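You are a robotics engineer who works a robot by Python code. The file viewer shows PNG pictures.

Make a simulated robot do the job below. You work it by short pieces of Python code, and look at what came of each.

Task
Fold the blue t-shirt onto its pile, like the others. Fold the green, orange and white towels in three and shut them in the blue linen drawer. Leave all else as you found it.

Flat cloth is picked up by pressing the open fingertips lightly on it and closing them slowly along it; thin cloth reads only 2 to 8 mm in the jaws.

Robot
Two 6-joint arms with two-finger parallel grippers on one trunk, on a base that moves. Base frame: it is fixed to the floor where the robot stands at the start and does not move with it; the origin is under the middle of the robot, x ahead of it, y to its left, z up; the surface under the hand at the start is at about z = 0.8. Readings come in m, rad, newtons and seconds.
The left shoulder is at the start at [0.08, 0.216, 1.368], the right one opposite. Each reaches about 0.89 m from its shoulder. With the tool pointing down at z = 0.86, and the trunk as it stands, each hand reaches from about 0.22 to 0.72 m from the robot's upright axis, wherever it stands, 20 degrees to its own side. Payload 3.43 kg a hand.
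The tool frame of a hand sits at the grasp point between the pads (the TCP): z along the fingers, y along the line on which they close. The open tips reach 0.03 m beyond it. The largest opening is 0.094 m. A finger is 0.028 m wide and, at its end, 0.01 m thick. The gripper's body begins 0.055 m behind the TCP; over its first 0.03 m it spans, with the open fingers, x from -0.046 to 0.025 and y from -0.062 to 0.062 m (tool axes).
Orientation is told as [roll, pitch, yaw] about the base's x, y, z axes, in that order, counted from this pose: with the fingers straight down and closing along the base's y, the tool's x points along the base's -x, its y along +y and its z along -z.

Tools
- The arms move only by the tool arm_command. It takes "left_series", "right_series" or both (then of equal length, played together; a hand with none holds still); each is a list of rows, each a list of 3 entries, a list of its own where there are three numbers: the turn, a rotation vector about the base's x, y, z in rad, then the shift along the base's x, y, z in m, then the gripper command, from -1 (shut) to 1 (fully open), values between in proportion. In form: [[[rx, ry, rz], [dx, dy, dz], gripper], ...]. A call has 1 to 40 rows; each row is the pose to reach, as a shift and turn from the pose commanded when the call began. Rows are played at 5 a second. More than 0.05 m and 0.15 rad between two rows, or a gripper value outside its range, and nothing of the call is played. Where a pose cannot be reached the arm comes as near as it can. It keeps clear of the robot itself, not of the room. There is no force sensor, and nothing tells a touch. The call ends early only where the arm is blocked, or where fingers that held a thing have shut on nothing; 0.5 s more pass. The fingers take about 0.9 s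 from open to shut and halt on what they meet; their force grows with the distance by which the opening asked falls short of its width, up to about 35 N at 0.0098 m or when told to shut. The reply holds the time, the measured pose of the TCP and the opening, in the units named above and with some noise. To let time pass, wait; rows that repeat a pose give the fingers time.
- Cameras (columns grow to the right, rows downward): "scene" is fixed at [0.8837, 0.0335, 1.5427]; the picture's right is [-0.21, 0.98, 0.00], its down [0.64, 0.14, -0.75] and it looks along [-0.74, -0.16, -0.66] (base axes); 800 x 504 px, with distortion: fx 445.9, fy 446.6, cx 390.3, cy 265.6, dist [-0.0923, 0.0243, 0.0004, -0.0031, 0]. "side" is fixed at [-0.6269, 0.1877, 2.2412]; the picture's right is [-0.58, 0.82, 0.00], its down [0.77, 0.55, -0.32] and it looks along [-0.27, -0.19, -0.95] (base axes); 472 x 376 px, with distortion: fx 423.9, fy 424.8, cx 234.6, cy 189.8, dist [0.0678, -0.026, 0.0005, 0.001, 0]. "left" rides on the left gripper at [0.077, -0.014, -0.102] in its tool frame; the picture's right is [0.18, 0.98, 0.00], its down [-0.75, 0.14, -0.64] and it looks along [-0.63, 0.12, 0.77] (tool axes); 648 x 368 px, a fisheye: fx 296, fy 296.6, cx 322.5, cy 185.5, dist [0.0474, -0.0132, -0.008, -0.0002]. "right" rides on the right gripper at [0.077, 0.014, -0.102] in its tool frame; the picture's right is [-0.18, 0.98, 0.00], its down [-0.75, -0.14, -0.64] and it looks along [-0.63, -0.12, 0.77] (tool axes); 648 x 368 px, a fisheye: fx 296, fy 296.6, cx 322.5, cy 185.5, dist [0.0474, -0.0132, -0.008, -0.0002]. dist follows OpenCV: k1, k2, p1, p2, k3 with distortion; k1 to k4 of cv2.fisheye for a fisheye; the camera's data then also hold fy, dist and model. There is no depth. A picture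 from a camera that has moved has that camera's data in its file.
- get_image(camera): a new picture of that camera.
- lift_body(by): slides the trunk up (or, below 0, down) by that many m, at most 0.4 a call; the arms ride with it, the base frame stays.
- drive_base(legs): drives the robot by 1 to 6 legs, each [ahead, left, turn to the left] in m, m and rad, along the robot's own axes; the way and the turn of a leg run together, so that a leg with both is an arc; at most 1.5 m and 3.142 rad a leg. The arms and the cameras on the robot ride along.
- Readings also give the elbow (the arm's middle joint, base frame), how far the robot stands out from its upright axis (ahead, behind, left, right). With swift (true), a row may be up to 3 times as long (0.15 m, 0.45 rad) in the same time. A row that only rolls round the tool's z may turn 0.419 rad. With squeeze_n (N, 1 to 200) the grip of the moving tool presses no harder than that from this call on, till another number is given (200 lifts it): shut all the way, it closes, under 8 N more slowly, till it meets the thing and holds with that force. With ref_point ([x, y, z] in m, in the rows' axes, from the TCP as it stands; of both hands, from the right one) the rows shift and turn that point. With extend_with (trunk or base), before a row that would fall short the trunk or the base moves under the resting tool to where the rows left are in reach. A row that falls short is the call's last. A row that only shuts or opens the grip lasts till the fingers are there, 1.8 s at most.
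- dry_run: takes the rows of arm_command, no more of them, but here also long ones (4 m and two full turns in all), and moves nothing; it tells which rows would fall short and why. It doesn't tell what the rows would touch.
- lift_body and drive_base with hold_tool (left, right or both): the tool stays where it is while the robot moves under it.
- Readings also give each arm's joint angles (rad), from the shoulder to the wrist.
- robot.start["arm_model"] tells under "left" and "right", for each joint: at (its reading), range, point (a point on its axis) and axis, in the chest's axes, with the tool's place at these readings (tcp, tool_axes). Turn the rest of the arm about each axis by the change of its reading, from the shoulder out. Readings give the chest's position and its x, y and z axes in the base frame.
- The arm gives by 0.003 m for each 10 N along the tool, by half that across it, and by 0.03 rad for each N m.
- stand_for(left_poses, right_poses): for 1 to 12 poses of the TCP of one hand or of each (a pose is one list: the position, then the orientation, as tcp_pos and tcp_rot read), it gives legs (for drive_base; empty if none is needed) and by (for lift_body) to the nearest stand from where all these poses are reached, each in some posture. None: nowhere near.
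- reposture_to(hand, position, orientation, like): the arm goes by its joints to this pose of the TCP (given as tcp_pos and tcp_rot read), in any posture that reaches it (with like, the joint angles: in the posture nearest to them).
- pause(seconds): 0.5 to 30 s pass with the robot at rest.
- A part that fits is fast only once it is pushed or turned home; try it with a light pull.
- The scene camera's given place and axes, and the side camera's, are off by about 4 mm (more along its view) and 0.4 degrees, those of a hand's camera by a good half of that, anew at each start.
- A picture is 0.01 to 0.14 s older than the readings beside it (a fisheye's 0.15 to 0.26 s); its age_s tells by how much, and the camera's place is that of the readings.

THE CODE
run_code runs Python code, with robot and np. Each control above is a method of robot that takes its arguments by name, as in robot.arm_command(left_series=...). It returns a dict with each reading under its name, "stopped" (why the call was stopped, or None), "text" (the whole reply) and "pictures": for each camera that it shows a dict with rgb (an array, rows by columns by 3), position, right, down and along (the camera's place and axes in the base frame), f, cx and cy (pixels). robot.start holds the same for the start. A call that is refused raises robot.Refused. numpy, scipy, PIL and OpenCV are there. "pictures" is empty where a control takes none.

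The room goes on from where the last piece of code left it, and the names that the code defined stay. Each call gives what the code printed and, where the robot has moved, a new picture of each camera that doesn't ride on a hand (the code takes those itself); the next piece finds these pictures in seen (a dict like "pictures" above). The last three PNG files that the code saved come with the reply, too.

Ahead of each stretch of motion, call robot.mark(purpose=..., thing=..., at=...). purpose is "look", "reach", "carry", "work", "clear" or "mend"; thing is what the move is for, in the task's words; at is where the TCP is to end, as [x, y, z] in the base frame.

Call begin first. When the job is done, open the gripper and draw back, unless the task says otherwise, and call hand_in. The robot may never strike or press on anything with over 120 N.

Request:
begin()

```text
The code runs in /workdir/runs/start0.
time: 0.0
left_tcp_pos: [0.4303, 0.1649, 0.8978]
left_tcp_rot: [0.0, 0.0, 0.0]
left_grip_width: 0.094
left_joint angles: [-0.143, 0.033, 0.0, 1.958, 0.0, -1.991, 0.143]
left_elbow: [0.128, 0.209, 1.007]
right_tcp_pos: [0.5652, -0.2768, 0.9164]
right_tcp_rot: [0.002, -0.002, 0.0]
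right_grip_width: 0.094
right_joint angles: [0.126, 0.405, 0.0, 1.508, 0.002, -1.911, -0.126]
right_elbow: [0.256, -0.238, 1.05]
trunk travel left (down, up): [-0.7, 0.14]
robot x, y, heading: [-0.0022, -0.0019, 0.003]
stands out: [0.61, 0.33, 0.3, 0.34]
chest position: [0.0003, 0.0, 1.3682]
chest axes: [[1.0, 0.0, -0.0002], [0.0, 1.0, 0.0], [0.0002, 0.0, 1.0]]
at 0 s; pictures: scene, side
```

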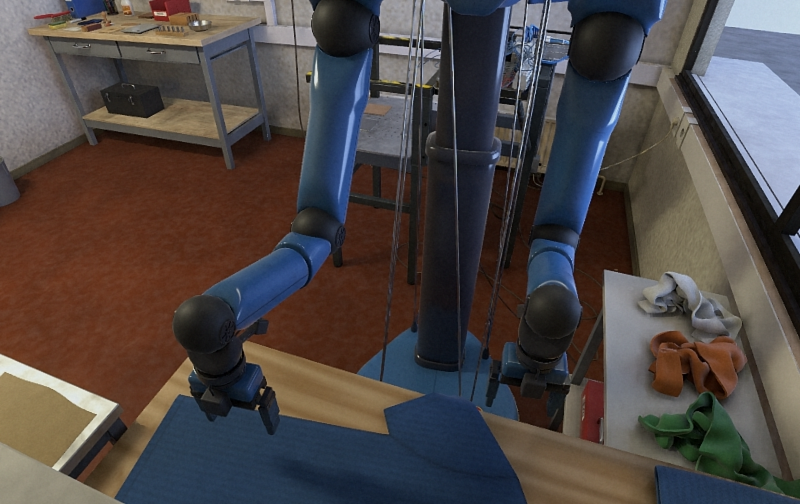

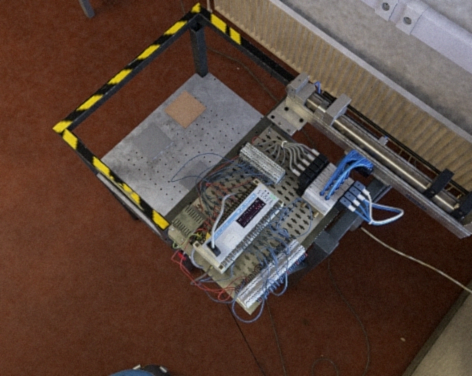

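```python
from PIL import Image
import cv2, json
print(robot.start.keys())
for k,v in robot.start.items():
    if k not in ('pictures',):
        print(k, v)
def save(p, name, scale=2):
    im = Image.fromarray(p['rgb'])
    im = im.resize((im.width*scale, im.height*scale), Image.LANCZOS)
    im.save(name)
P={}
for c in ['left','right','scene']:
    r = robot.get_image(camera=c)
    P[c]=r['pictures'][c]
    print({k:v for k,v in P[c].items() if k!='rgb'})
    save(P[c], c+'.png')
```

```text
dict_keys(['stopped', 'text', 'time', 'left_tcp_pos', 'left_tcp_rot', 'left_grip_width', 'left_joint angles', 'left_elbow', 'right_tcp_pos', 'right_tcp_rot', 'right_grip_width', 'right_joint angles', 'right_elbow', 'trunk travel left (down, up)', 'robot x, y, heading', 'stands out', 'chest position', 'chest axes', 'pictures', 'arm_model'])
stopped None
text time: 0.0
left_tcp_pos: [0.4303, 0.1649, 0.8978]
left_tcp_rot: [0.0, 0.0, 0.0]
left_grip_width: 0.094
left_joint angles: [-0.143, 0.033, 0.0, 1.958, 0.0, -1.991, 0.143]
left_elbow: [0.128, 0.209, 1.007]
right_tcp_pos: [0.5652, -0.2768, 0.9164]
right_tcp_rot: [0.002, -0.002, 0.0]
right_grip_width: 0.094
right_joint angles: [0.126, 0.405, 0.0, 1.508, 0.002, -1.911, -0.126]
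right_elbow: [0.256, -0.238, 1.05]
trunk travel left (down, up): [-0.7, 0.14]
robot x, y, heading: [-0.0022, -0.0019, 0.003]
stands out: [0.61, 0.33, 0.3, 0.34]
chest position: [0.0003, 0.0, 1.3682]
chest axes: [[1.0, 0.0, -0.0002], [0.0, 1.0, 0.0], [0.0002, 0.0, 1.0]]
time 0.0
left_tcp_pos [0.4303, 0.1649, 0.8978]
left_tcp_rot [0.0, 0.0, 0.0]
left_grip_width 0.094
left_joint angles [-0.143, 0.033, 0.0, 1.958, 0.0, -1.991, 0.143]
left_elbow [0.128, 0.209, 1.007]
right_tcp_pos [0.5652, -0.2768, 0.9164]
right_tcp_rot [0.002, -0.002, 0.0]
right_grip_width 0.094
right_joint angles [0.126, 0.405, 0.0, 1.508, 0.002, -1.911, -0.126]
right_elbow [0.256, -0.238, 1.05]
trunk travel left (down, up) [-0.7, 0.14]
robot x, y, heading [-0.0022, -0.0019, 0.003]
stands out [0.61, 0.33, 0.3, 0.34]
chest position [0.0003, 0.0, 1.3682]
chest axes [[1.0, 0.0, -0.0002], [0.0, 1.0, 0.0], [0.0002, 0.0, 1.0]]
arm_model {'left': {'at': [-0.14364, 0.03229, 0.0, 1.95843, 0.00035, -1.9909, 0.14382], 'range': [[-1.8675, 1.8675], [-1.15192, 2.16421], [0.0, 0.0], [0.03491, 2.56563], [-2.86234, 2.86234], [-2.00713, 2.00713], [-3.00197, 3.00197]], 'point': [[0.0797, 0.2157, 0.1021], [0.0797, 0.2157, 0.0002], [0.0832, 0.2152, -0.1084], [0.128, 0.2087, -0.3608], [0.2348, 0.1932, -0.3532], [0.4299, 0.165, -0.2651], [0.4299, 0.165, -0.3351]], 'axis': [[-0.0002, 0.0, 1.0], [-0.1432, -0.9897, 0.0], [0.0, 0.0, 0.0], [-0.1432, -0.9897, 0.0], [-0.9036, 0.1307, -0.408], [-0.1433, -0.9897, 0.0003], [0.0, 0.0003, 1.0]], 'slides': [False, False, False, False, False, False, False], 'tcp': [0.4299, 0.165, -0.4701], 'tool_axes': [[-1.0, -0.0001, 0.0], [-0.0001, 1.0, -0.0003], [0.0, -0.0003, -1.0]]}, 'right': {'at': [0.12619, 0.40579, 0.0, 1.50744, 0.00175, -1.91201, -0.12619], 'range': [[-1.8675, 1.8675], [-1.15192, 2.16421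], [0.0, 0.0], [0.03491, 2.56563], [-2.86234, 2.86234], [-2.00713, 2.00713], [-3.00197, 3.00197]], 'point': [[0.0797, -0.2156, 0.1021], [0.0797, -0.2156, 0.0002], [0.1223, -0.221, -0.0997], [0.2554, -0.2379, -0.3181], [0.3627, -0.2515, -0.3188], [0.5645, -0.2771, -0.2463], [0.5646, -0.277, -0.3163]], 'axis': [[0.0002, 0.0, -1.0], [-0.1259, -0.992, 0.0], [0.0, 0.0, 0.0], [-0.1259, -0.992, 0.0], [0.9344, -0.1186, 0.336], [-0.1253, -0.9921, -0.0017], [0.0017, 0.0015, -1.0]], 'slides': [False, False, False, False, False, False, False], 'tcp': [0.5648, -0.2768, -0.4513], 'tool_axes': [[-1.0, -0.0005, -0.0017], [-0.0005, 1.0, 0.0015], [0.0017, 0.0015, -1.0]]}}
{'position': array([0.354 , 0.1512, 1.0001]), 'right': array([-1.856e-01,  9.826e-01,  8.000e-04]), 'down': array([0.7534, 0.1417, 0.6421]), 'along': array([ 0.6308,  0.1197, -0.7667]), 'f': 296.0, 'cx': 322.5, 'cy': 185.5, 'fy': 296.6, 'dist': array([ 0.0474, -0.0132, -0.008 , -0.0002]), 'model': 'fisheye', 'age_s': 0.222}
{'position': array([ 0.4878, -0.2636,  1.0176]), 'right': array([0.1821, 0.9833, 0.0028]), 'down': array([ 0.753 , -0.1413,  0.6427]), 'along': array([ 0.6324, -0.1149, -0.7661]), 'f': 296.0, 'cx': 322.5, 'cy': 185.5, 'fy': 296.6, 'dist': array([ 0.0474, -0.0132, -0.008 , -0.0002]), 'model': 'fisheye', 'age_s': 0.211}
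{'position': array([0.8837, 0.0335, 1.5427]), 'right': array([-0.2062,  0.9785,  0.    ]), 'down': array([ 0.6418,  0.1352, -0.7548]), 'along': array([-0.7386, -0.1556, -0.6559]), 'f': 445.9, 'cx': 390.3, 'cy': 265.6, 'fy': 446.6, 'dist': array([-0.0923,  0.0243,  0.0004, -0.0031,  0.    ]), 'model': 'radial', 'age_s': 0.075}
at 0 s; pictures: left.png, right.png, scene.png
```

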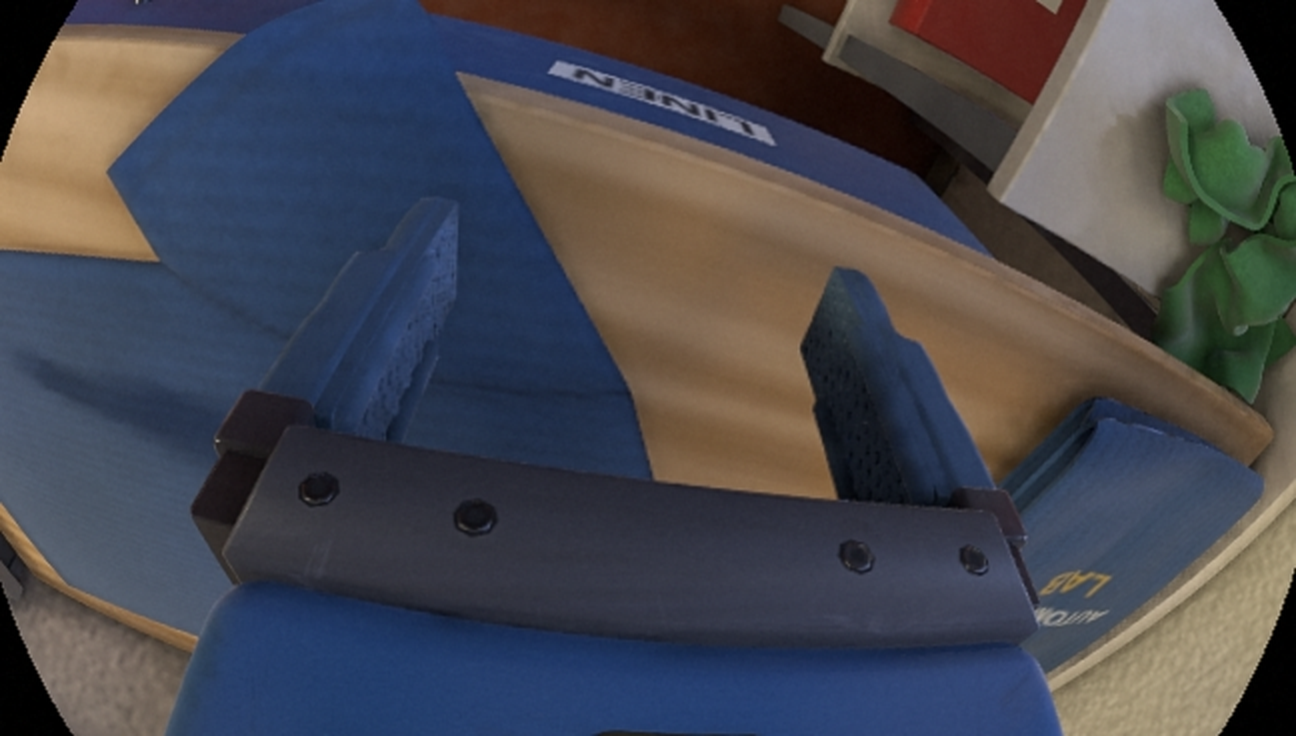

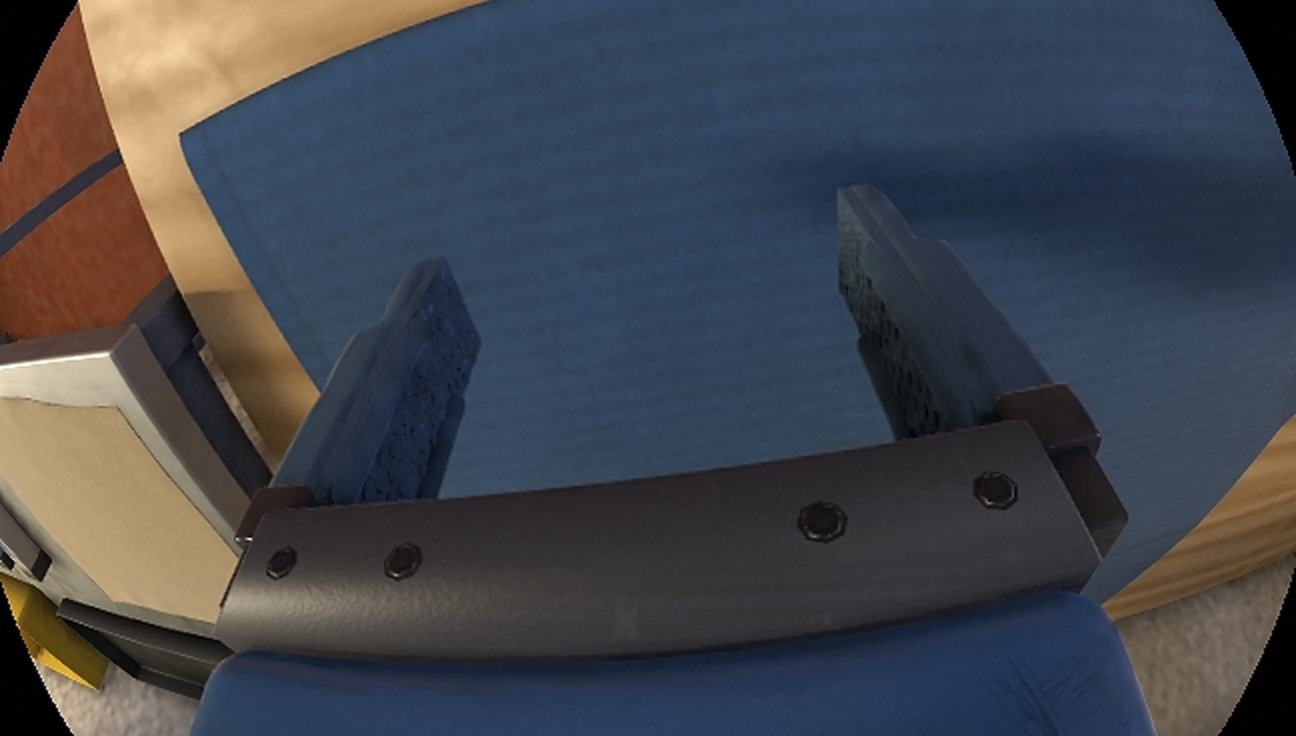

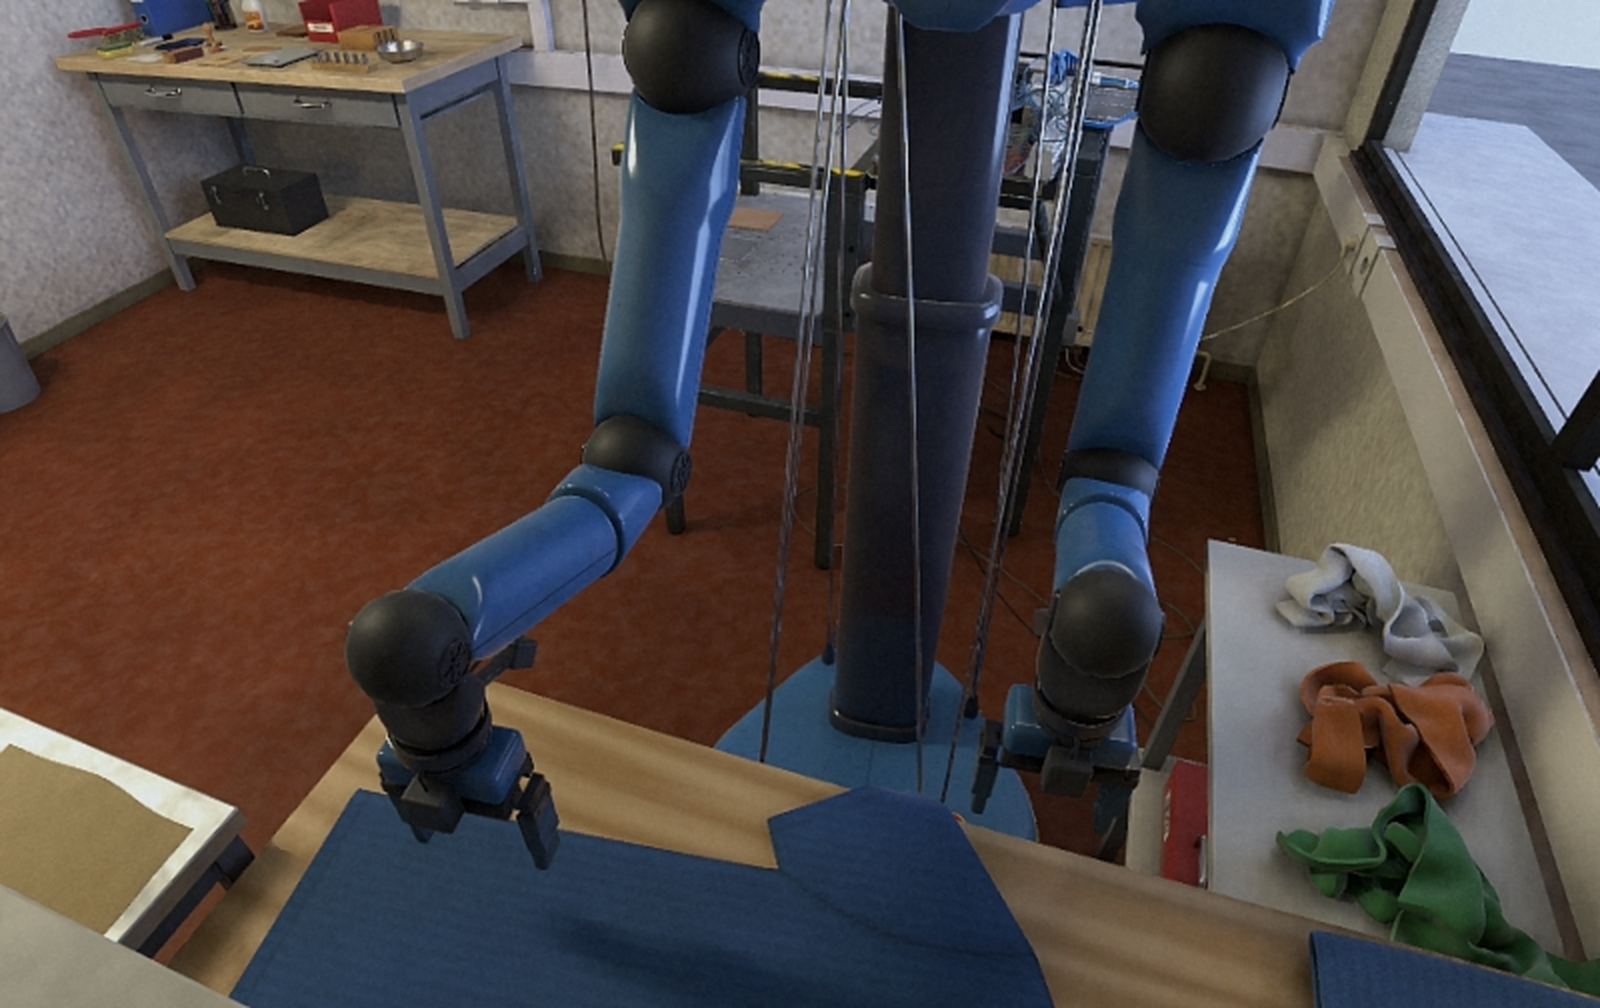

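```python
def proj(p, X):
    X=np.asarray(X,float); d=X-np.asarray(p['position'])
    x=d@np.asarray(p['right']); y=d@np.asarray(p['down']); z=d@np.asarray(p['along'])
    k=np.asarray(p.get('dist',np.zeros(5)),float); fx=p['f']; fy=p.get('fy',fx)
    if p.get('model')=='fisheye':
        r=np.hypot(x,y); th=np.arctan2(r,z)
        td=th*(1+k[0]*th**2+k[1]*th**4+k[2]*th**6+k[3]*th**8)
        s=td/np.maximum(r,1e-9)
        u=fx*x*s+p['cx']; v=fy*y*s+p['cy']
        ok=th<1.35
    else:
        zz=np.maximum(z,1e-6); a=x/zz; b=y/zz; r2=a*a+b*b
        f=1+k[0]*r2+k[1]*r2**2+k[4]*r2**3
        u=fx*(a*f+2*k[2]*a*b+k[3]*(r2+2*a*a))+p['cx']; v=fy*(b*f+k[2]*(r2+2*b*b)+2*k[3]*a*b)+p['cy']
        ok=(z>0.01)&(r2<2.0)
    u=np.where(ok,u,-1e4); v=np.where(ok,v,-1e4)
    return np.stack([u,v],-1)
def ray(p,u,v):
    K=np.array([[p['f'],0,p['cx']],[0,p.get('fy',p['f']),p['cy']],[0,0,1.]])
    k=np.asarray(p['dist'],float)
    if p.get('model')=='fisheye':
        a=(u-p['cx'])/p['f']; b=(v-p['cy'])/p['fy']; td=np.hypot(a,b); th=td
        for _ in range(30):
            th=td/(1+k[0]*th**2+k[1]*th**4+k[2]*th**6+k[3]*th**8)
        s=np.sin(th)/max(td,1e-9); c=np.array([a*s,b*s,np.cos(th)])
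    else:
        n=cv2.undistortPointsIter(np.array([[[u,v]]],float),K,k,None,None,(3,50,1e-9))[0,0]; c=np.array([n[0],n[1],1])
    d=c[0]*np.asarray(p['right'])+c[1]*np.asarray(p['down'])+c[2]*np.asarray(p['along'])
    return d/np.linalg.norm(d)
def onz(p,u,v,z):
    d=ray(p,u,v); o=np.asarray(p['position']); return o+d*(z-o[2])/d[2]
def tri(obs):
    A=np.zeros((3,3)); b=np.zeros(3)
    for p,u,v in obs:
        d=ray(p,u,v); M=np.eye(3)-np.outer(d,d); A+=M; b+=M@np.asarray(p['position'])
    X=np.linalg.solve(A,b)
    return X,[np.round(proj(p,X)-[u,v],1) for p,u,v in obs]
def top(p,z,xr=(0.1,1.1),yr=(-0.8,0.9),res=0.00125,grid=0.1,name=None):
    # picture: up = +x, left = +y
    xs=np.arange(xr[1],xr[0],-res); ys=np.arange(yr[1],yr[0],-res)
    Y,X=np.meshgrid(ys,xs); W=np.stack([X,Y,np.full_like(X,z)],-1)
    uv=proj(p,W).astype(np.float32)
    im=cv2.remap(p['rgb'],uv[...,0],uv[...,1],cv2.INTER_CUBIC)
    im=np.ascontiguousarray(im)
    if grid:
        ov=im.copy()
        for x in np.arange(np.ceil(xr[0]/grid)*grid,xr[1],grid):
            r=int(round((xr[1]-x)/res)); cv2.line(ov,(0,r),(im.shape[1],r),(255,255,0),1)
        for y in np.arange(np.ceil(yr[0]/grid)*grid,yr[1],grid):
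            c=int(round((yr[1]-y)/res)); cv2.line(ov,(c,0),(c,im.shape[0]),(255,255,0),1)
        im=cv2.addWeighted(ov,0.3,im,0.7,0)
        for x in np.arange(np.ceil(xr[0]/grid)*grid,xr[1],grid):
            r=int(round((xr[1]-x)/res)); cv2.putText(im,'%.2f'%x,(2,r-2),0,0.45,(255,255,0),1)
        for y in np.arange(np.ceil(yr[0]/grid)*grid,yr[1],grid):
            c=int(round((yr[1]-y)/res)); cv2.putText(im,'%.2f'%y,(c+2,12),0,0.45,(255,255,0),1)
    if name: Image.fromarray(im).save(name)
    return im
P0=dict(P)
top(P['scene'],0.8,xr=(-0.1,1.1),name='a.png'); top(P['left'],0.8,xr=(0.1,1.2),name='b.png'); top(P['right'],0.8,xr=(0.1,1.2),name='c.png')
```

```text
at 0 s; pictures: a.png, b.png, c.png
```

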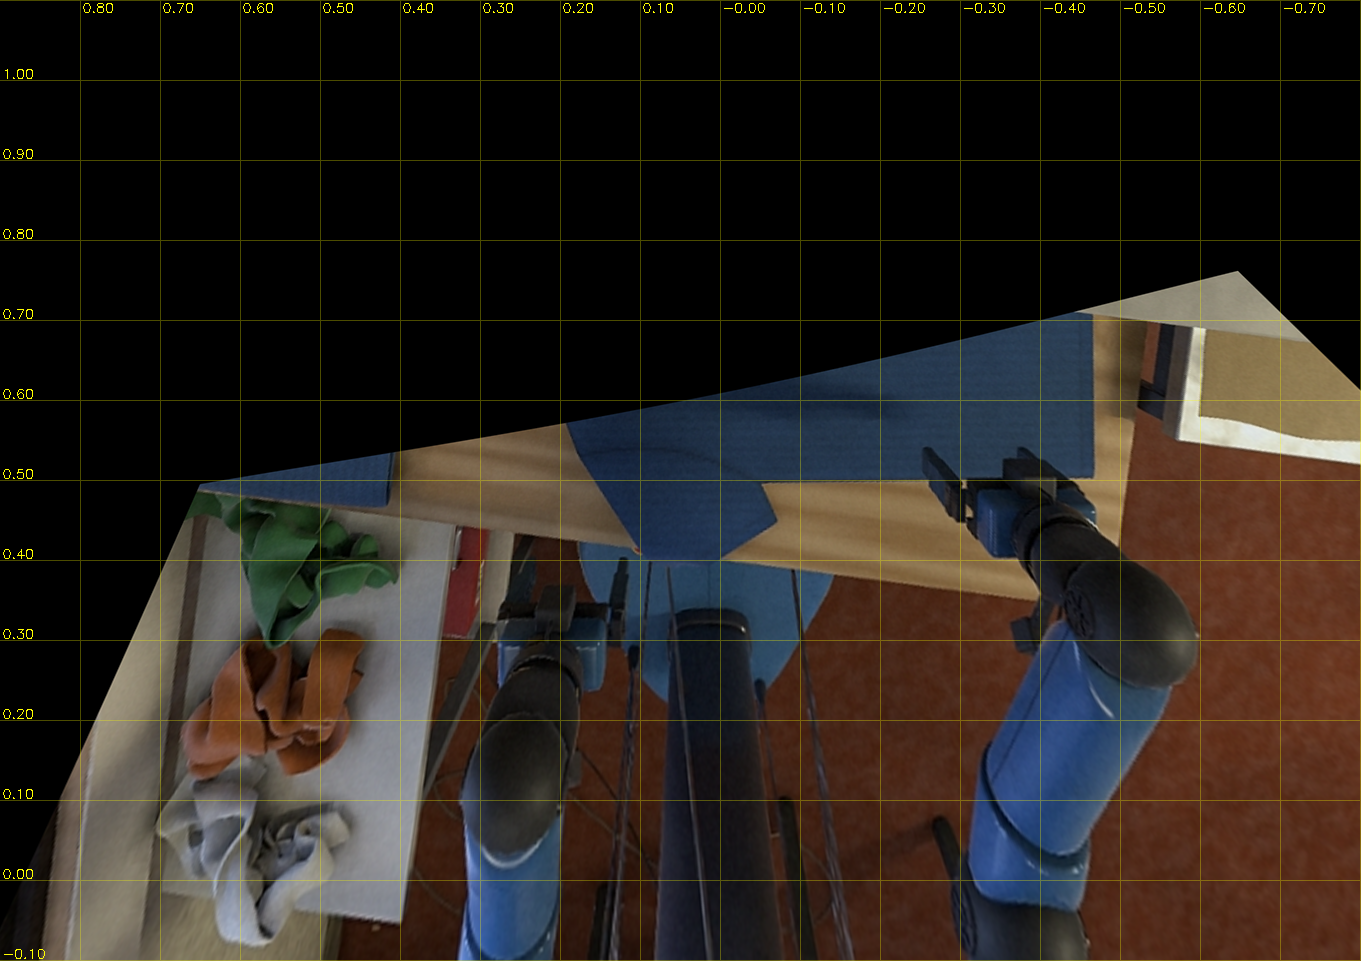

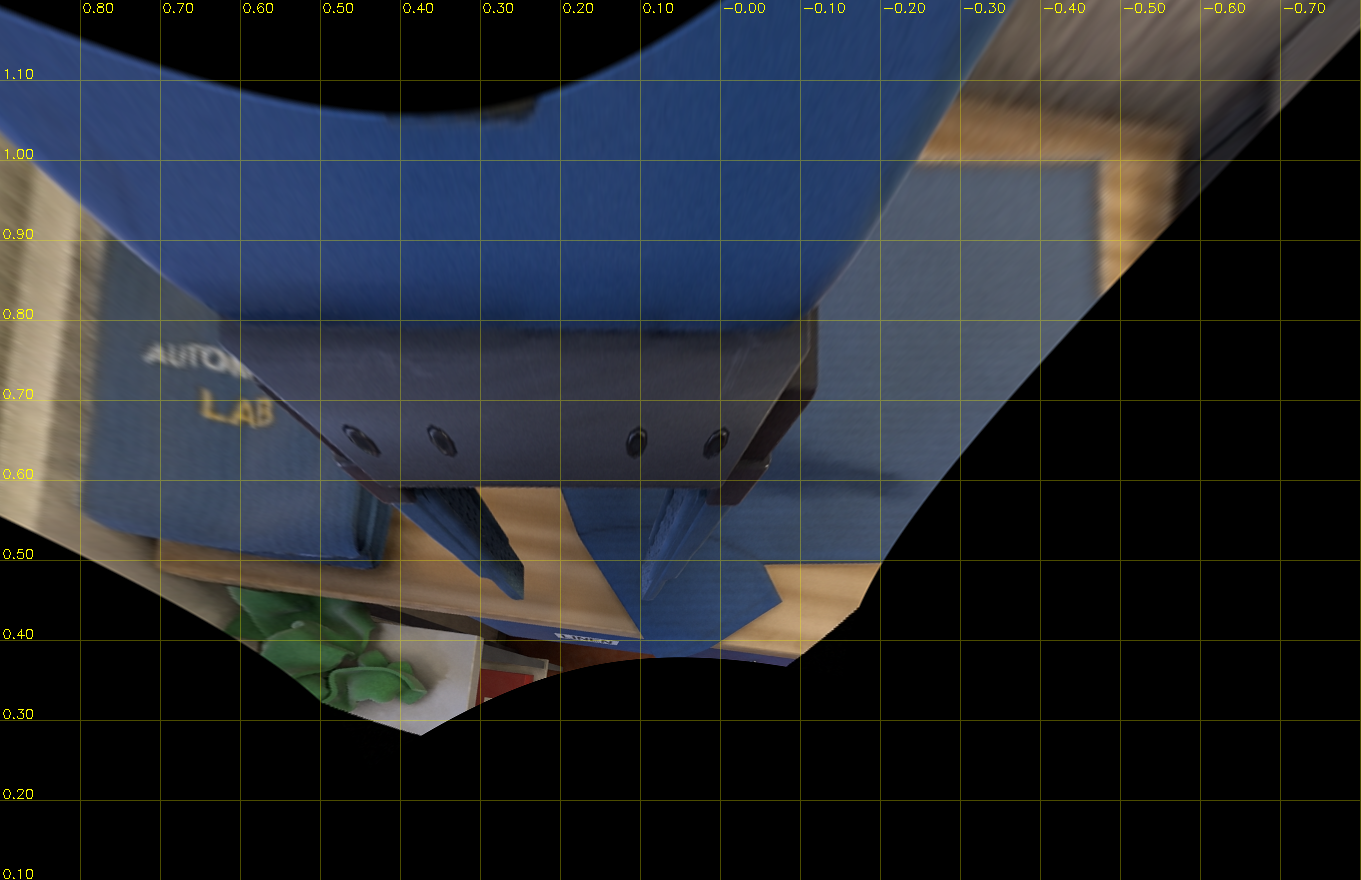

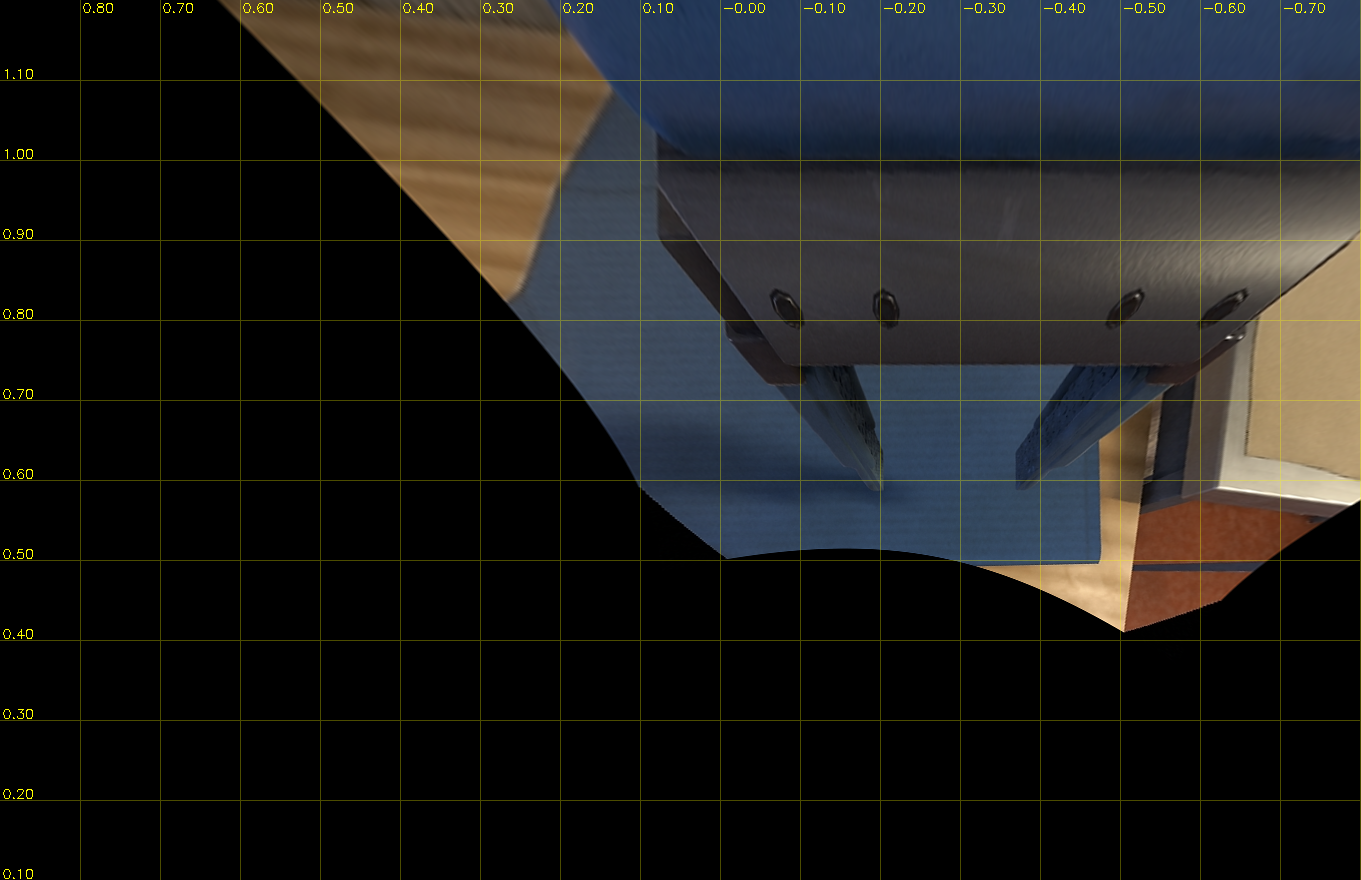

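```python
from scipy.spatial.transform import Rotation as Rot, Slerp
from scipy.optimize import least_squares
R0=np.diag([-1.,1,-1])
def RPY(r,p,y): return Rot.from_euler('xyz',[r,p,y]).as_matrix()@R0
def toRPY(R): return Rot.from_matrix(R@R0).as_euler('xyz')
D=np.pi/180
AM=robot.start['arm_model']
def fk(h,q,full=False):
    m=AM[h]; R=np.eye(3); t=np.zeros(3); pts=[]
    for i in range(7):
        a=np.array(m['axis'][i]); p=np.array(m['point'][i]); pts.append(R@p+t)
        if np.linalg.norm(a)<0.5: continue
        Ri=Rot.from_rotvec(a/np.linalg.norm(a)*(q[i]-m['at'][i])).as_matrix()
        t=t+R@(p-Ri@p); R=R@Ri
    pos=R@np.array(m['tcp'])+t; Rt=R@np.array(m['tool_axes']).T
    return (pos,Rt,pts) if full else (pos,Rt)
IDX=[0,1,3,4,5,6]
def chest(r=None):
    r=r or last
    return np.array(r['chest position']), np.array(r['chest axes']).T
def ik(h,pos,R,q0=None,ch=None):
    cp,cR=ch or chest()
    p=cR.T@(np.asarray(pos)-cp); Rl=cR.T@R
    rg=np.array(AM[h]['range'])[IDX]
    q0=np.array(last[h+'_joint angles'] if q0 is None else q0,float)
    def f(x):
        q=np.zeros(7); q[IDX]=x; a,b=fk(h,q)
        return np.r_[a-p,0.2*Rot.from_matrix(b@Rl.T).as_rotvec()]
    s=least_squares(f,np.clip(q0[IDX],rg[:,0]+1e-3,rg[:,1]-1e-3),bounds=(rg[:,0],rg[:,1]))
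    q=np.zeros(7); q[IDX]=s.x
    return q,np.linalg.norm(s.fun)
last=robot.start
CMD={h:dict(p=np.array(last[h+'_tcp_pos']),R=RPY(*last[h+'_tcp_rot']),g=1.0) for h in ('left','right')}
def sync(hs=('left','right')):
    for h in hs:
        CMD[h]['p']=np.array(last[h+'_tcp_pos']); CMD[h]['R']=RPY(*last[h+'_tcp_rot'])
def show(r=None):
    r=r or last
    print('t',r['time'],'stopped',r['stopped'],'base',r['robot x, y, heading'],'chest z',r['chest position'][2])
    for h in ('left','right'):
        print(' ',h,r[h+'_tcp_pos'],np.round(np.array(r[h+'_tcp_rot'])/D,1),'w',r[h+'_grip_width'],'q',r[h+'_joint angles'],'err',np.round((np.array(r[h+'_tcp_pos'])-CMD[h]['p'])*1000,1))
def G(w): return float(np.clip(w/0.094*2-1,-1,1))
def seg(a,b,n,ease=False):
    # a,b: (p,R,g); n rows
    sl=Slerp([0,1],Rot.from_matrix([a[1],b[1]])); out=[]
    for i in range(1,n+1):
        s=i/n
        if ease: s=0.5*s+0.5*(3*s*s-2*s**3)
        out.append((np.asarray(a[0])*(1-s)+np.asarray(b[0])*s, sl(s).as_matrix(), a[2]*(1-s)+b[2]*s))
    return out
def cur(h): return (CMD[h]['p'].copy(),CMD[h]['R'].copy(),CMD[h]['g'])
def need(a,b,v,w): 
    return max(1,int(np.ceil(max(np.linalg.norm(np.asarray(a[0])-np.asarray(b[0]))/v, Rot.from_matrix(a[1].T@b[1]).magnitude()/w)-1e-6)))
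def plan(L=None,R=None,v=0.04,w=0.12,ns=None):
    # lists of waypoints (p,R,g); None entries keep the former value
    W={h:x for h,x in (('left',L),('right',R)) if x}
    out={h:[] for h in W}; prev={h:cur(h) for h in W}
    n=len(next(iter(W.values())))
    for i in range(n):
        tg={}
        for h in W:
            x=W[h][i] or (None,None,None)
            tg[h]=tuple(prev[h][k] if x[k] is None else (np.asarray(x[k],float) if k<2 else x[k]) for k in range(3))
        vi=v[i] if isinstance(v,(list,tuple)) else v
        m=max(need(prev[h],tg[h],vi,w) for h in W)
        if ns and ns[i]: m=max(m,ns[i])
        for h in W: out[h]+=seg(prev[h],tg[h],m); prev[h]=tg[h]
    return out
def rows(h,tr):
    p0,Rr,_=cur(h)
    return [[Rot.from_matrix(R@Rr.T).as_rotvec().tolist(),(p-p0).tolist(),float(np.clip(g,-1,1))] for p,R,g in tr]
def dry(T):
    n=len(next(iter(T.values()))); k=max(1,int(np.ceil(n/40)))
    r=robot.dry_run(**{h+'_series':rows(h,T[h][::-1][::k][::-1]) for h in T}); print(r['text']); return r
def play(T,quiet=False,**kw):
    global last
    n=len(next(iter(T.values())))
    for i in range(0,n,40):
        r=robot.arm_command(**{h+'_series':rows(h,T[h][i:i+40]) for h in T},**kw); last=r
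        for h in T:
            p,R,g=T[h][i:i+40][-1]; CMD[h].update(p=p.copy(),R=R.copy(),g=g)
        if r['stopped']:
            print(r['text']); sync(list(T)); break
    if not quiet: show()
    return r
PIC=[]
def pic(c,name=None,scale=2):
    r=robot.get_image(camera=c); p=r['pictures'][c]; PIC.append(p); p['id']=len(PIC)-1
    if name: save(p,name,scale)
    return p
for h,pos,rpy in [('left',[0.45,0.32,1.2],(0,-25*D,0)),('left',[0.45,0.35,1.15],(0,-20*D,0)),('right',[0.5,-0.2,1.2],(0,-25*D,0)),('right',[0.5,-0.2,1.25],(0,-35*D,0))]:
    for dz in (0,0.12):
        cp,cR=chest(); q,e=ik(h,pos,RPY(*rpy),ch=(cp+[0,0,dz],cR)); print(h,pos,dz,np.round(q,2),round(e,4))
```

```text
left [0.45, 0.32, 1.2] 0 [ 0.39  0.21  0.    2.57  0.25 -2.01 -0.18] 0.082
left [0.45, 0.32, 1.2] 0.12 [ 0.36  0.1   0.    2.42  0.17 -2.01 -0.24] 0.021
left [0.45, 0.35, 1.15] 0 [ 0.44  0.17  0.    2.46  0.21 -2.01 -0.27] 0.071
left [0.45, 0.35, 1.15] 0.12 [ 0.42  0.1   0.    2.27  0.16 -2.01 -0.33] 0.0098
right [0.5, -0.2, 1.2] 0 [-0.05  0.3   0.    2.46 -0.03 -2.01  0.02] 0.0742
right [0.5, -0.2, 1.2] 0.12 [-0.05  0.19  0.    2.31 -0.02 -2.01  0.03] 0.0143
right [0.5, -0.2, 1.25] 0 [-0.06  0.37  0.    2.53 -0.05 -2.01  0.01] 0.0685
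right [0.5, -0.2, 1.25] 0.12 [-0.05  0.23  0.    2.43 -0.03 -2.01  0.03] 0.0099
at 0 s; pictures: none, as the robot has not moved
```

```python
CAMT={}
for h in ('left','right'):
    p=P0[h]; Rt=RPY(*robot.start[h+'_tcp_rot']); t=np.array(robot.start[h+'_tcp_pos'])
    CAMT[h]=dict(position=Rt.T@(p['position']-t),right=Rt.T@p['right'],down=Rt.T@p['down'],along=Rt.T@p['along'])
def vcam(h,pos,R):
    p=dict(P0[h]); 
    for k in ('right','down','along'): p[k]=R@CAMT[h][k]
    p['position']=np.asarray(pos)+R@CAMT[h]['position']; return p
def TILT(pitch,yaw,roll=0): # turn round the tool first, then lean
    return Rot.from_euler('x',roll).as_matrix()@Rot.from_euler('y',pitch).as_matrix()@Rot.from_euler('z',yaw).as_matrix()@R0
ims=[]
for h,pos,R in [('left',[0.6,0.42,1.15],TILT(-35*D,90*D)),('left',[0.5,0.45,1.12],TILT(-35*D,0)),('right',[0.6,-0.35,1.17],TILT(-38*D,90*D,10*D)),('right',[0.6,-0.25,1.17],TILT(-38*D,70*D))]:
    q,e=ik(h,pos,R); print(h,pos,np.round(q,2),round(e,4))
    ims.append(top(vcam(h,pos,R),0.8,xr=(0.1,1.3),res=0.0025))
Image.fromarray(np.vstack([np.hstack(ims[:2]),np.hstack(ims[2:])])).save('a.png')
```

```text
left [0.6, 0.42, 1.15] [ 0.47  0.58  0.    1.91  0.28 -1.93  1.28] 0.0
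left [0.5, 0.45, 1.12] [ 0.66  0.39  0.    2.15  0.4  -2.   -0.39] 0.0
right [0.6, -0.35, 1.17] [ 0.39  0.56  0.    2.01  0.4  -1.96 -1.63] 0.0
right [0.6, -0.25, 1.17] [ 0.09  0.51  0.    2.13  0.06 -1.98 -1.27] 0.0
at 0 s; pictures: a.png
```

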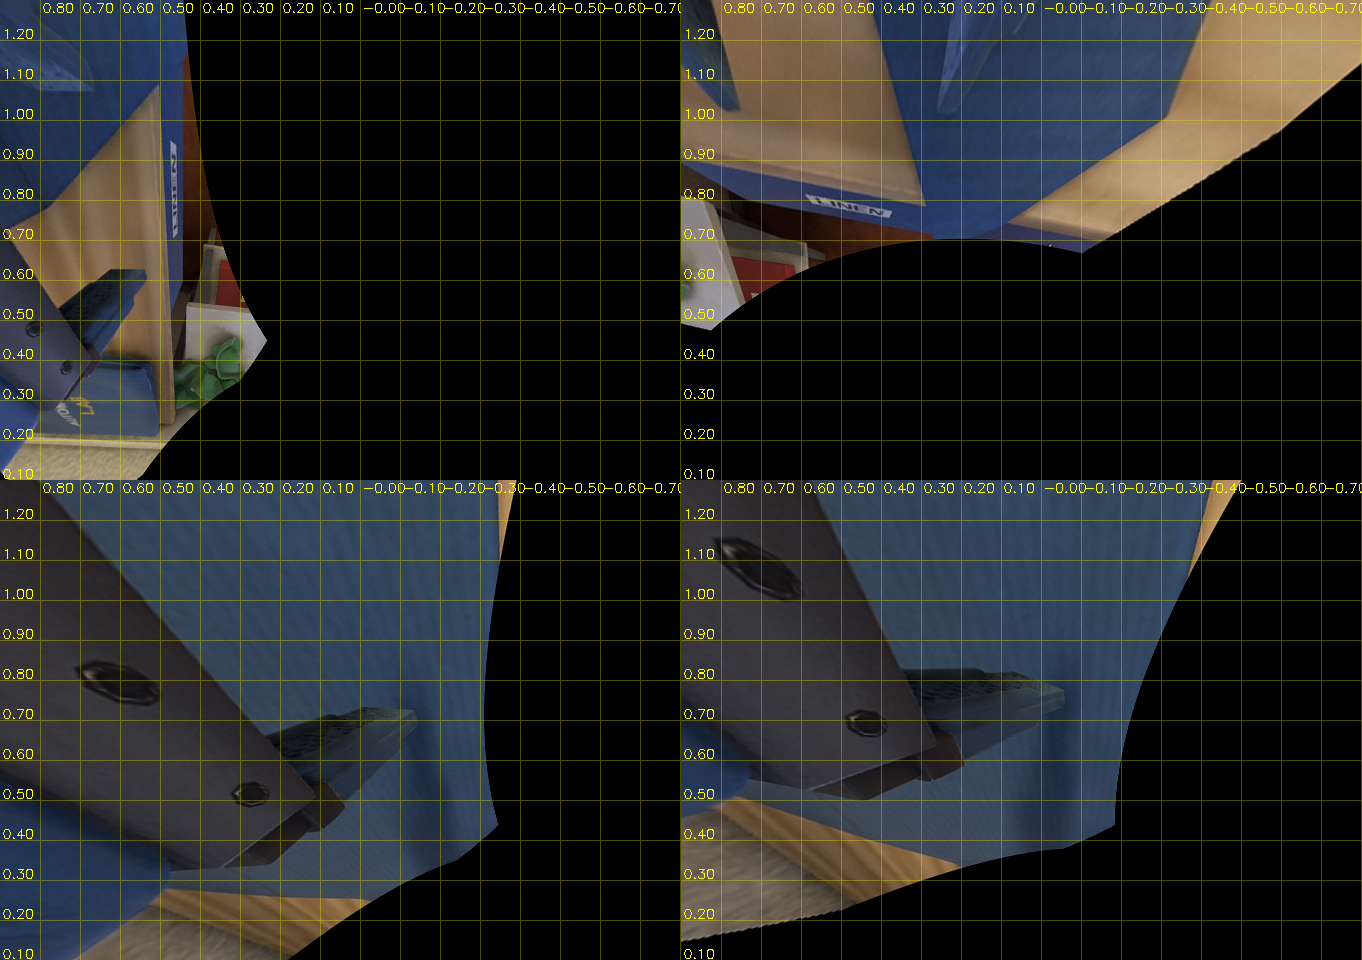

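```python
T=plan(L=[([0.55,0.27,1.12],TILT(-33*D,90*D),None)],R=[([0.56,-0.42,1.14],TILT(-36*D,90*D),None)])
dry(T)
robot.mark(purpose='look',thing='blue t-shirt and its pile',at=[0.55,0.27,1.12])
play(T)
pl=pic('left','l.png'); pr=pic('right','r.png')
```

```text
left hand would fall short: row 4, 5, 6, 7, 8 (row 4: joint 5 at its end (1 is at the shoulder); short by 0.011 m and 0.052 rad; another posture of the arm reaches the last pose; with extend_with the robot looks for a place from which the rows are in reach)
t 1.3 stopped None base [-0.0022, -0.0019, 0.003] chest z 1.3682
  left [0.4604, 0.1912, 0.9514] [-7.9 -5.6 22.2] w 0.094 q [-0.017, 0.08, 0.0, 2.072, 0.098, -2.009, 0.445] err [ -89.6  -78.8 -168.6]
  right [0.5634, -0.3181, 0.9806] [-9.3 -6.  25.5] w 0.094 q [0.18, 0.379, 0.0, 1.751, -0.077, -1.948, -0.651] err [   3.4  101.9 -159.4]
at 1 s; pictures: scene, side, l.png, r.png
```

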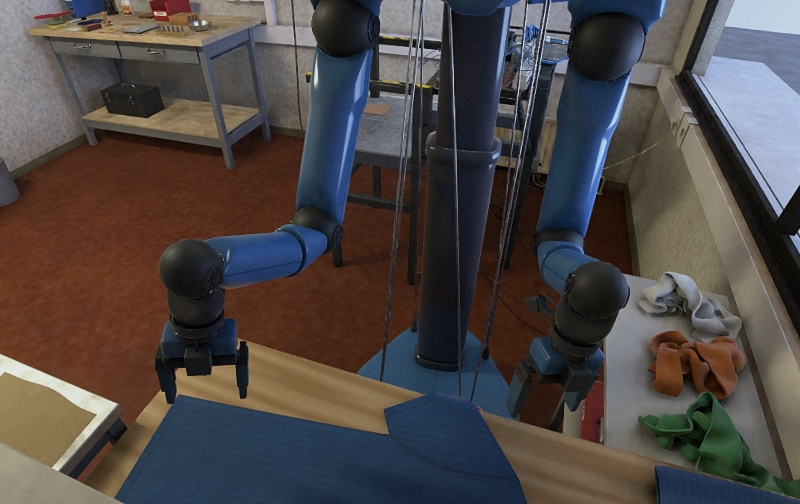

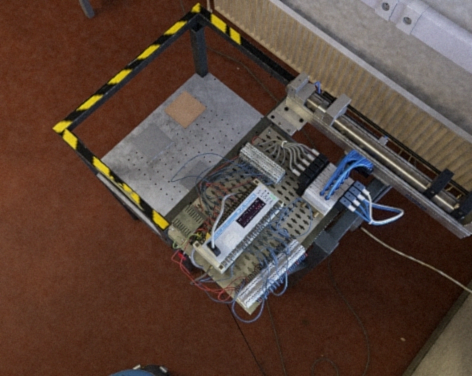

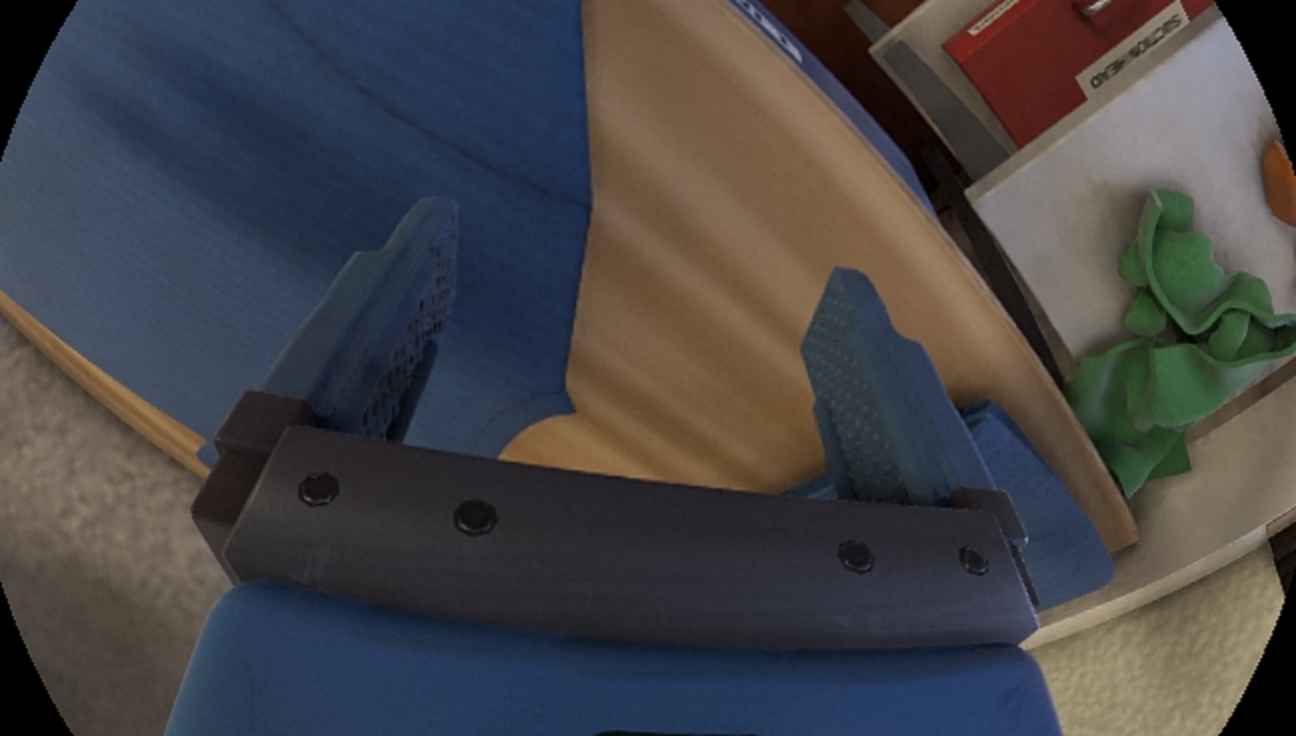

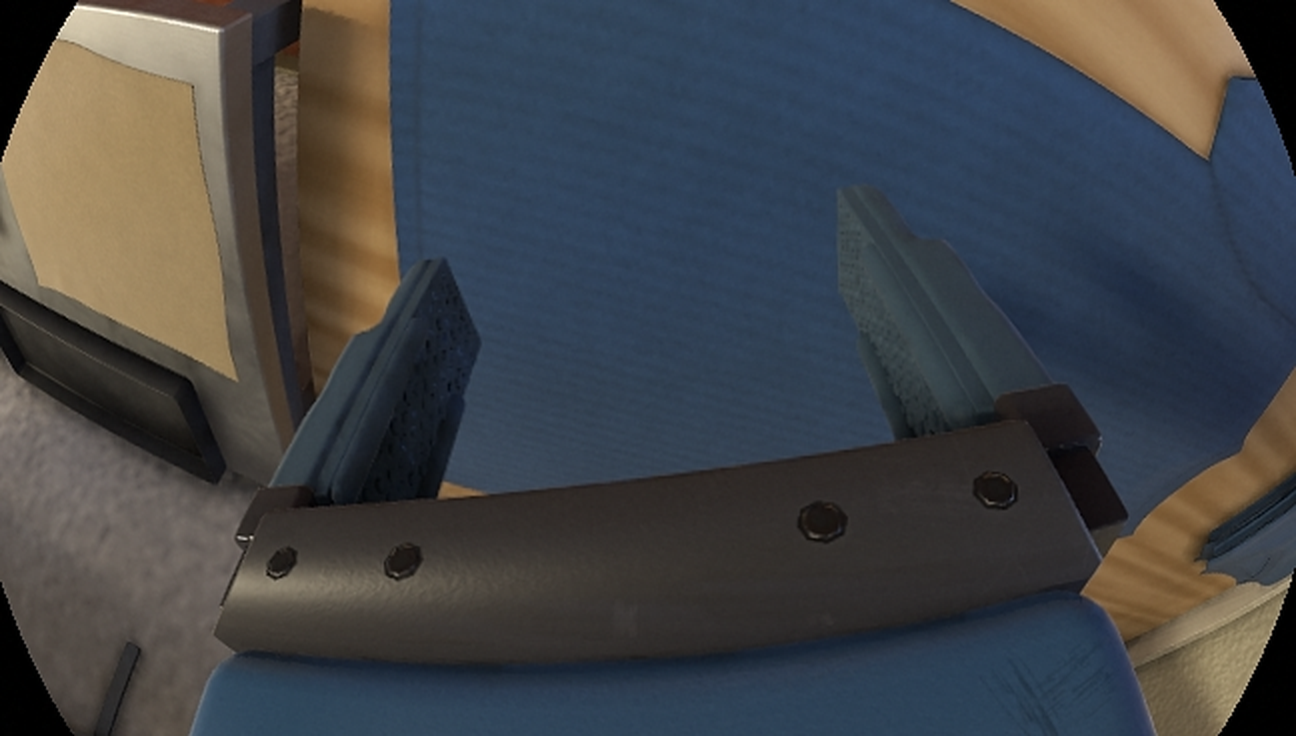

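```python
print(last['text']); print(last.keys())
sync()
def jplan(L=None,R=None,v=0.042,w=0.13,nmin=1):
    # one free move per hand, interpolated in the joints
    W={h:x for h,x in (('left',L),('right',R)) if x}
    cp,cR=chest(); Q={}
    for h,x in W.items():
        a=cur(h); q0,e0=ik(h,a[0],a[1]); q1,e1=ik(h,x[0],x[1],q0=x[3] if len(x)>3 else q0)
        if e1>1e-3: print('jplan: no ik',h,np.round(q1,2),e1)
        Q[h]=(q0,q1,a[2],a[2] if x[2] is None else x[2])
    for n in range(nmin,200):
        out={}; ok=True
        for h,(q0,q1,g0,g1) in Q.items():
            tr=[]; pv=cur(h)
            for i in range(1,n+1):
                s=i/n; p,Rm=fk(h,q0+(q1-q0)*s); c=(cp+cR@p,Rot.from_matrix(cR@Rm).as_matrix(),g0+(g1-g0)*s)
                if i==n: c=(np.asarray(W[h][0],float),W[h][1],g1)
                if need(pv,c,v,w)>1: ok=False;break
                tr.append(c); pv=c
            out[h]=tr
        if ok: return out
def dry(T):
    n=len(next(iter(T.values()))); k=max(1,int(np.ceil(n/40)))
    r=robot.dry_run(**{h+'_series':rows(h,T[h][::-1][::k][::-1]) for h in T}); 
    return r['text']
T=jplan(L=([0.56,0.27,1.12],TILT(-36*D,90*D),None),R=([0.56,-0.42,1.14],TILT(-38*D,90*D),None))
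print(len(T['left']),dry(T))
```

```text
time: 1.3
left_tcp_pos: [0.4604, 0.1912, 0.9514]
left_tcp_rot: [-0.138, -0.098, 0.387]
left_grip_width: 0.094
left_joint angles: [-0.017, 0.08, 0.0, 2.072, 0.098, -2.009, 0.445]
left_elbow: [0.146, 0.215, 1.01]
left hand out of reach, approached as far as the arm can: row 4 (row 4: joint 5 at its end (1 is at the shoulder); short by 0.011 m and 0.052 rad)
right_tcp_pos: [0.5634, -0.3181, 0.9806]
right_tcp_rot: [-0.162, -0.105, 0.445]
right_grip_width: 0.094
right_joint angles: [0.18, 0.379, 0.0, 1.751, -0.077, -1.948, -0.651]
right_elbow: [0.246, -0.246, 1.045]
left joints allow a turn about the tool's z of: [3.316, -2.443]
right joints allow a turn about the tool's z of: [3.665, -2.269]
trunk travel left (down, up): [-0.7, 0.14]
robot x, y, heading: [-0.0022, -0.0019, 0.003]
stands out: [0.6, 0.33, 0.3, 0.38]
chest position: [-0.0, -0.0001, 1.3682]
chest axes: [[1.0, 0.0, 0.0], [0.0, 1.0, 0.0001], [0.0, -0.0001, 1.0]]
dict_keys(['stopped', 'text', 'time', 'left_tcp_pos', 'left_tcp_rot', 'left_grip_width', 'left_joint angles', 'left_elbow', 'left hand out of reach, approached as far as the arm can', 'right_tcp_pos', 'right_tcp_rot', 'right_grip_width', 'right_joint angles', 'right_elbow', "left joints allow a turn about the tool's z of", "right joints allow a turn about the tool's z of", 'trunk travel left (down, up)', 'robot x, y, heading', 'stands out', 'chest position', 'chest axes', 'pictures'])
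11 every row is in reach
at 1 s; pictures: scene, side
```

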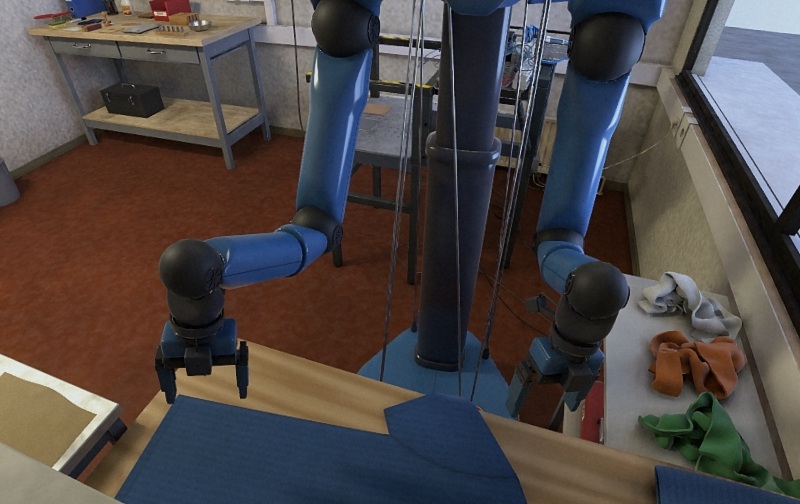

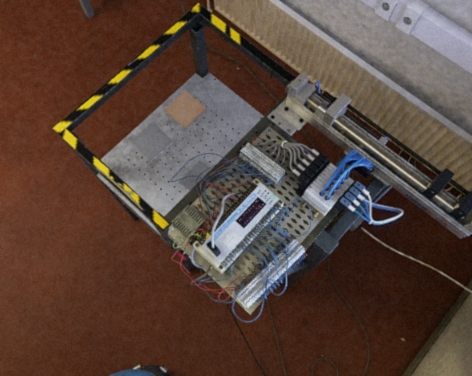

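```python
def play(T,quiet=False,check=True,**kw):
    global last
    n=len(next(iter(T.values())))
    if check and not kw.get('extend_with'):
        t=dry(T)
        if 'every row is in reach' not in t: raise RuntimeError('not played: '+t)
    for i in range(0,n,40):
        r=robot.arm_command(**{h+'_series':rows(h,T[h][i:i+40]) for h in T},**kw); last=r
        for h in T:
            p,R,g=T[h][i:i+40][-1]; CMD[h].update(p=p.copy(),R=R.copy(),g=g)
        if r['stopped'] or any('out of reach' in k for k in r):
            print(r['text']); sync(list(T)); raise RuntimeError('stopped: '+str(r['stopped']))
    if not quiet: show()
    return r
play(T)
pl=pic('left','l.png'); pr=pic('right','r.png')
```

```text
t 4.0 stopped None base [-0.0022, -0.0019, 0.003] chest z 1.3682
  left [0.5605, 0.2704, 1.1205] [-35.9   0.2  90.1] w 0.094 q [0.152, 0.353, 0.0, 2.211, 0.098, -1.941, 1.485] err [0.5 0.4 0.5]
  right [0.56, -0.4193, 1.1399] [-38.4   0.   89.9] w 0.094 q [0.524, 0.466, 0.0, 2.07, 0.335, -1.915, -1.878] err [ 0.   0.7 -0.1]
at 4 s; pictures: scene, side, l.png, r.png
```

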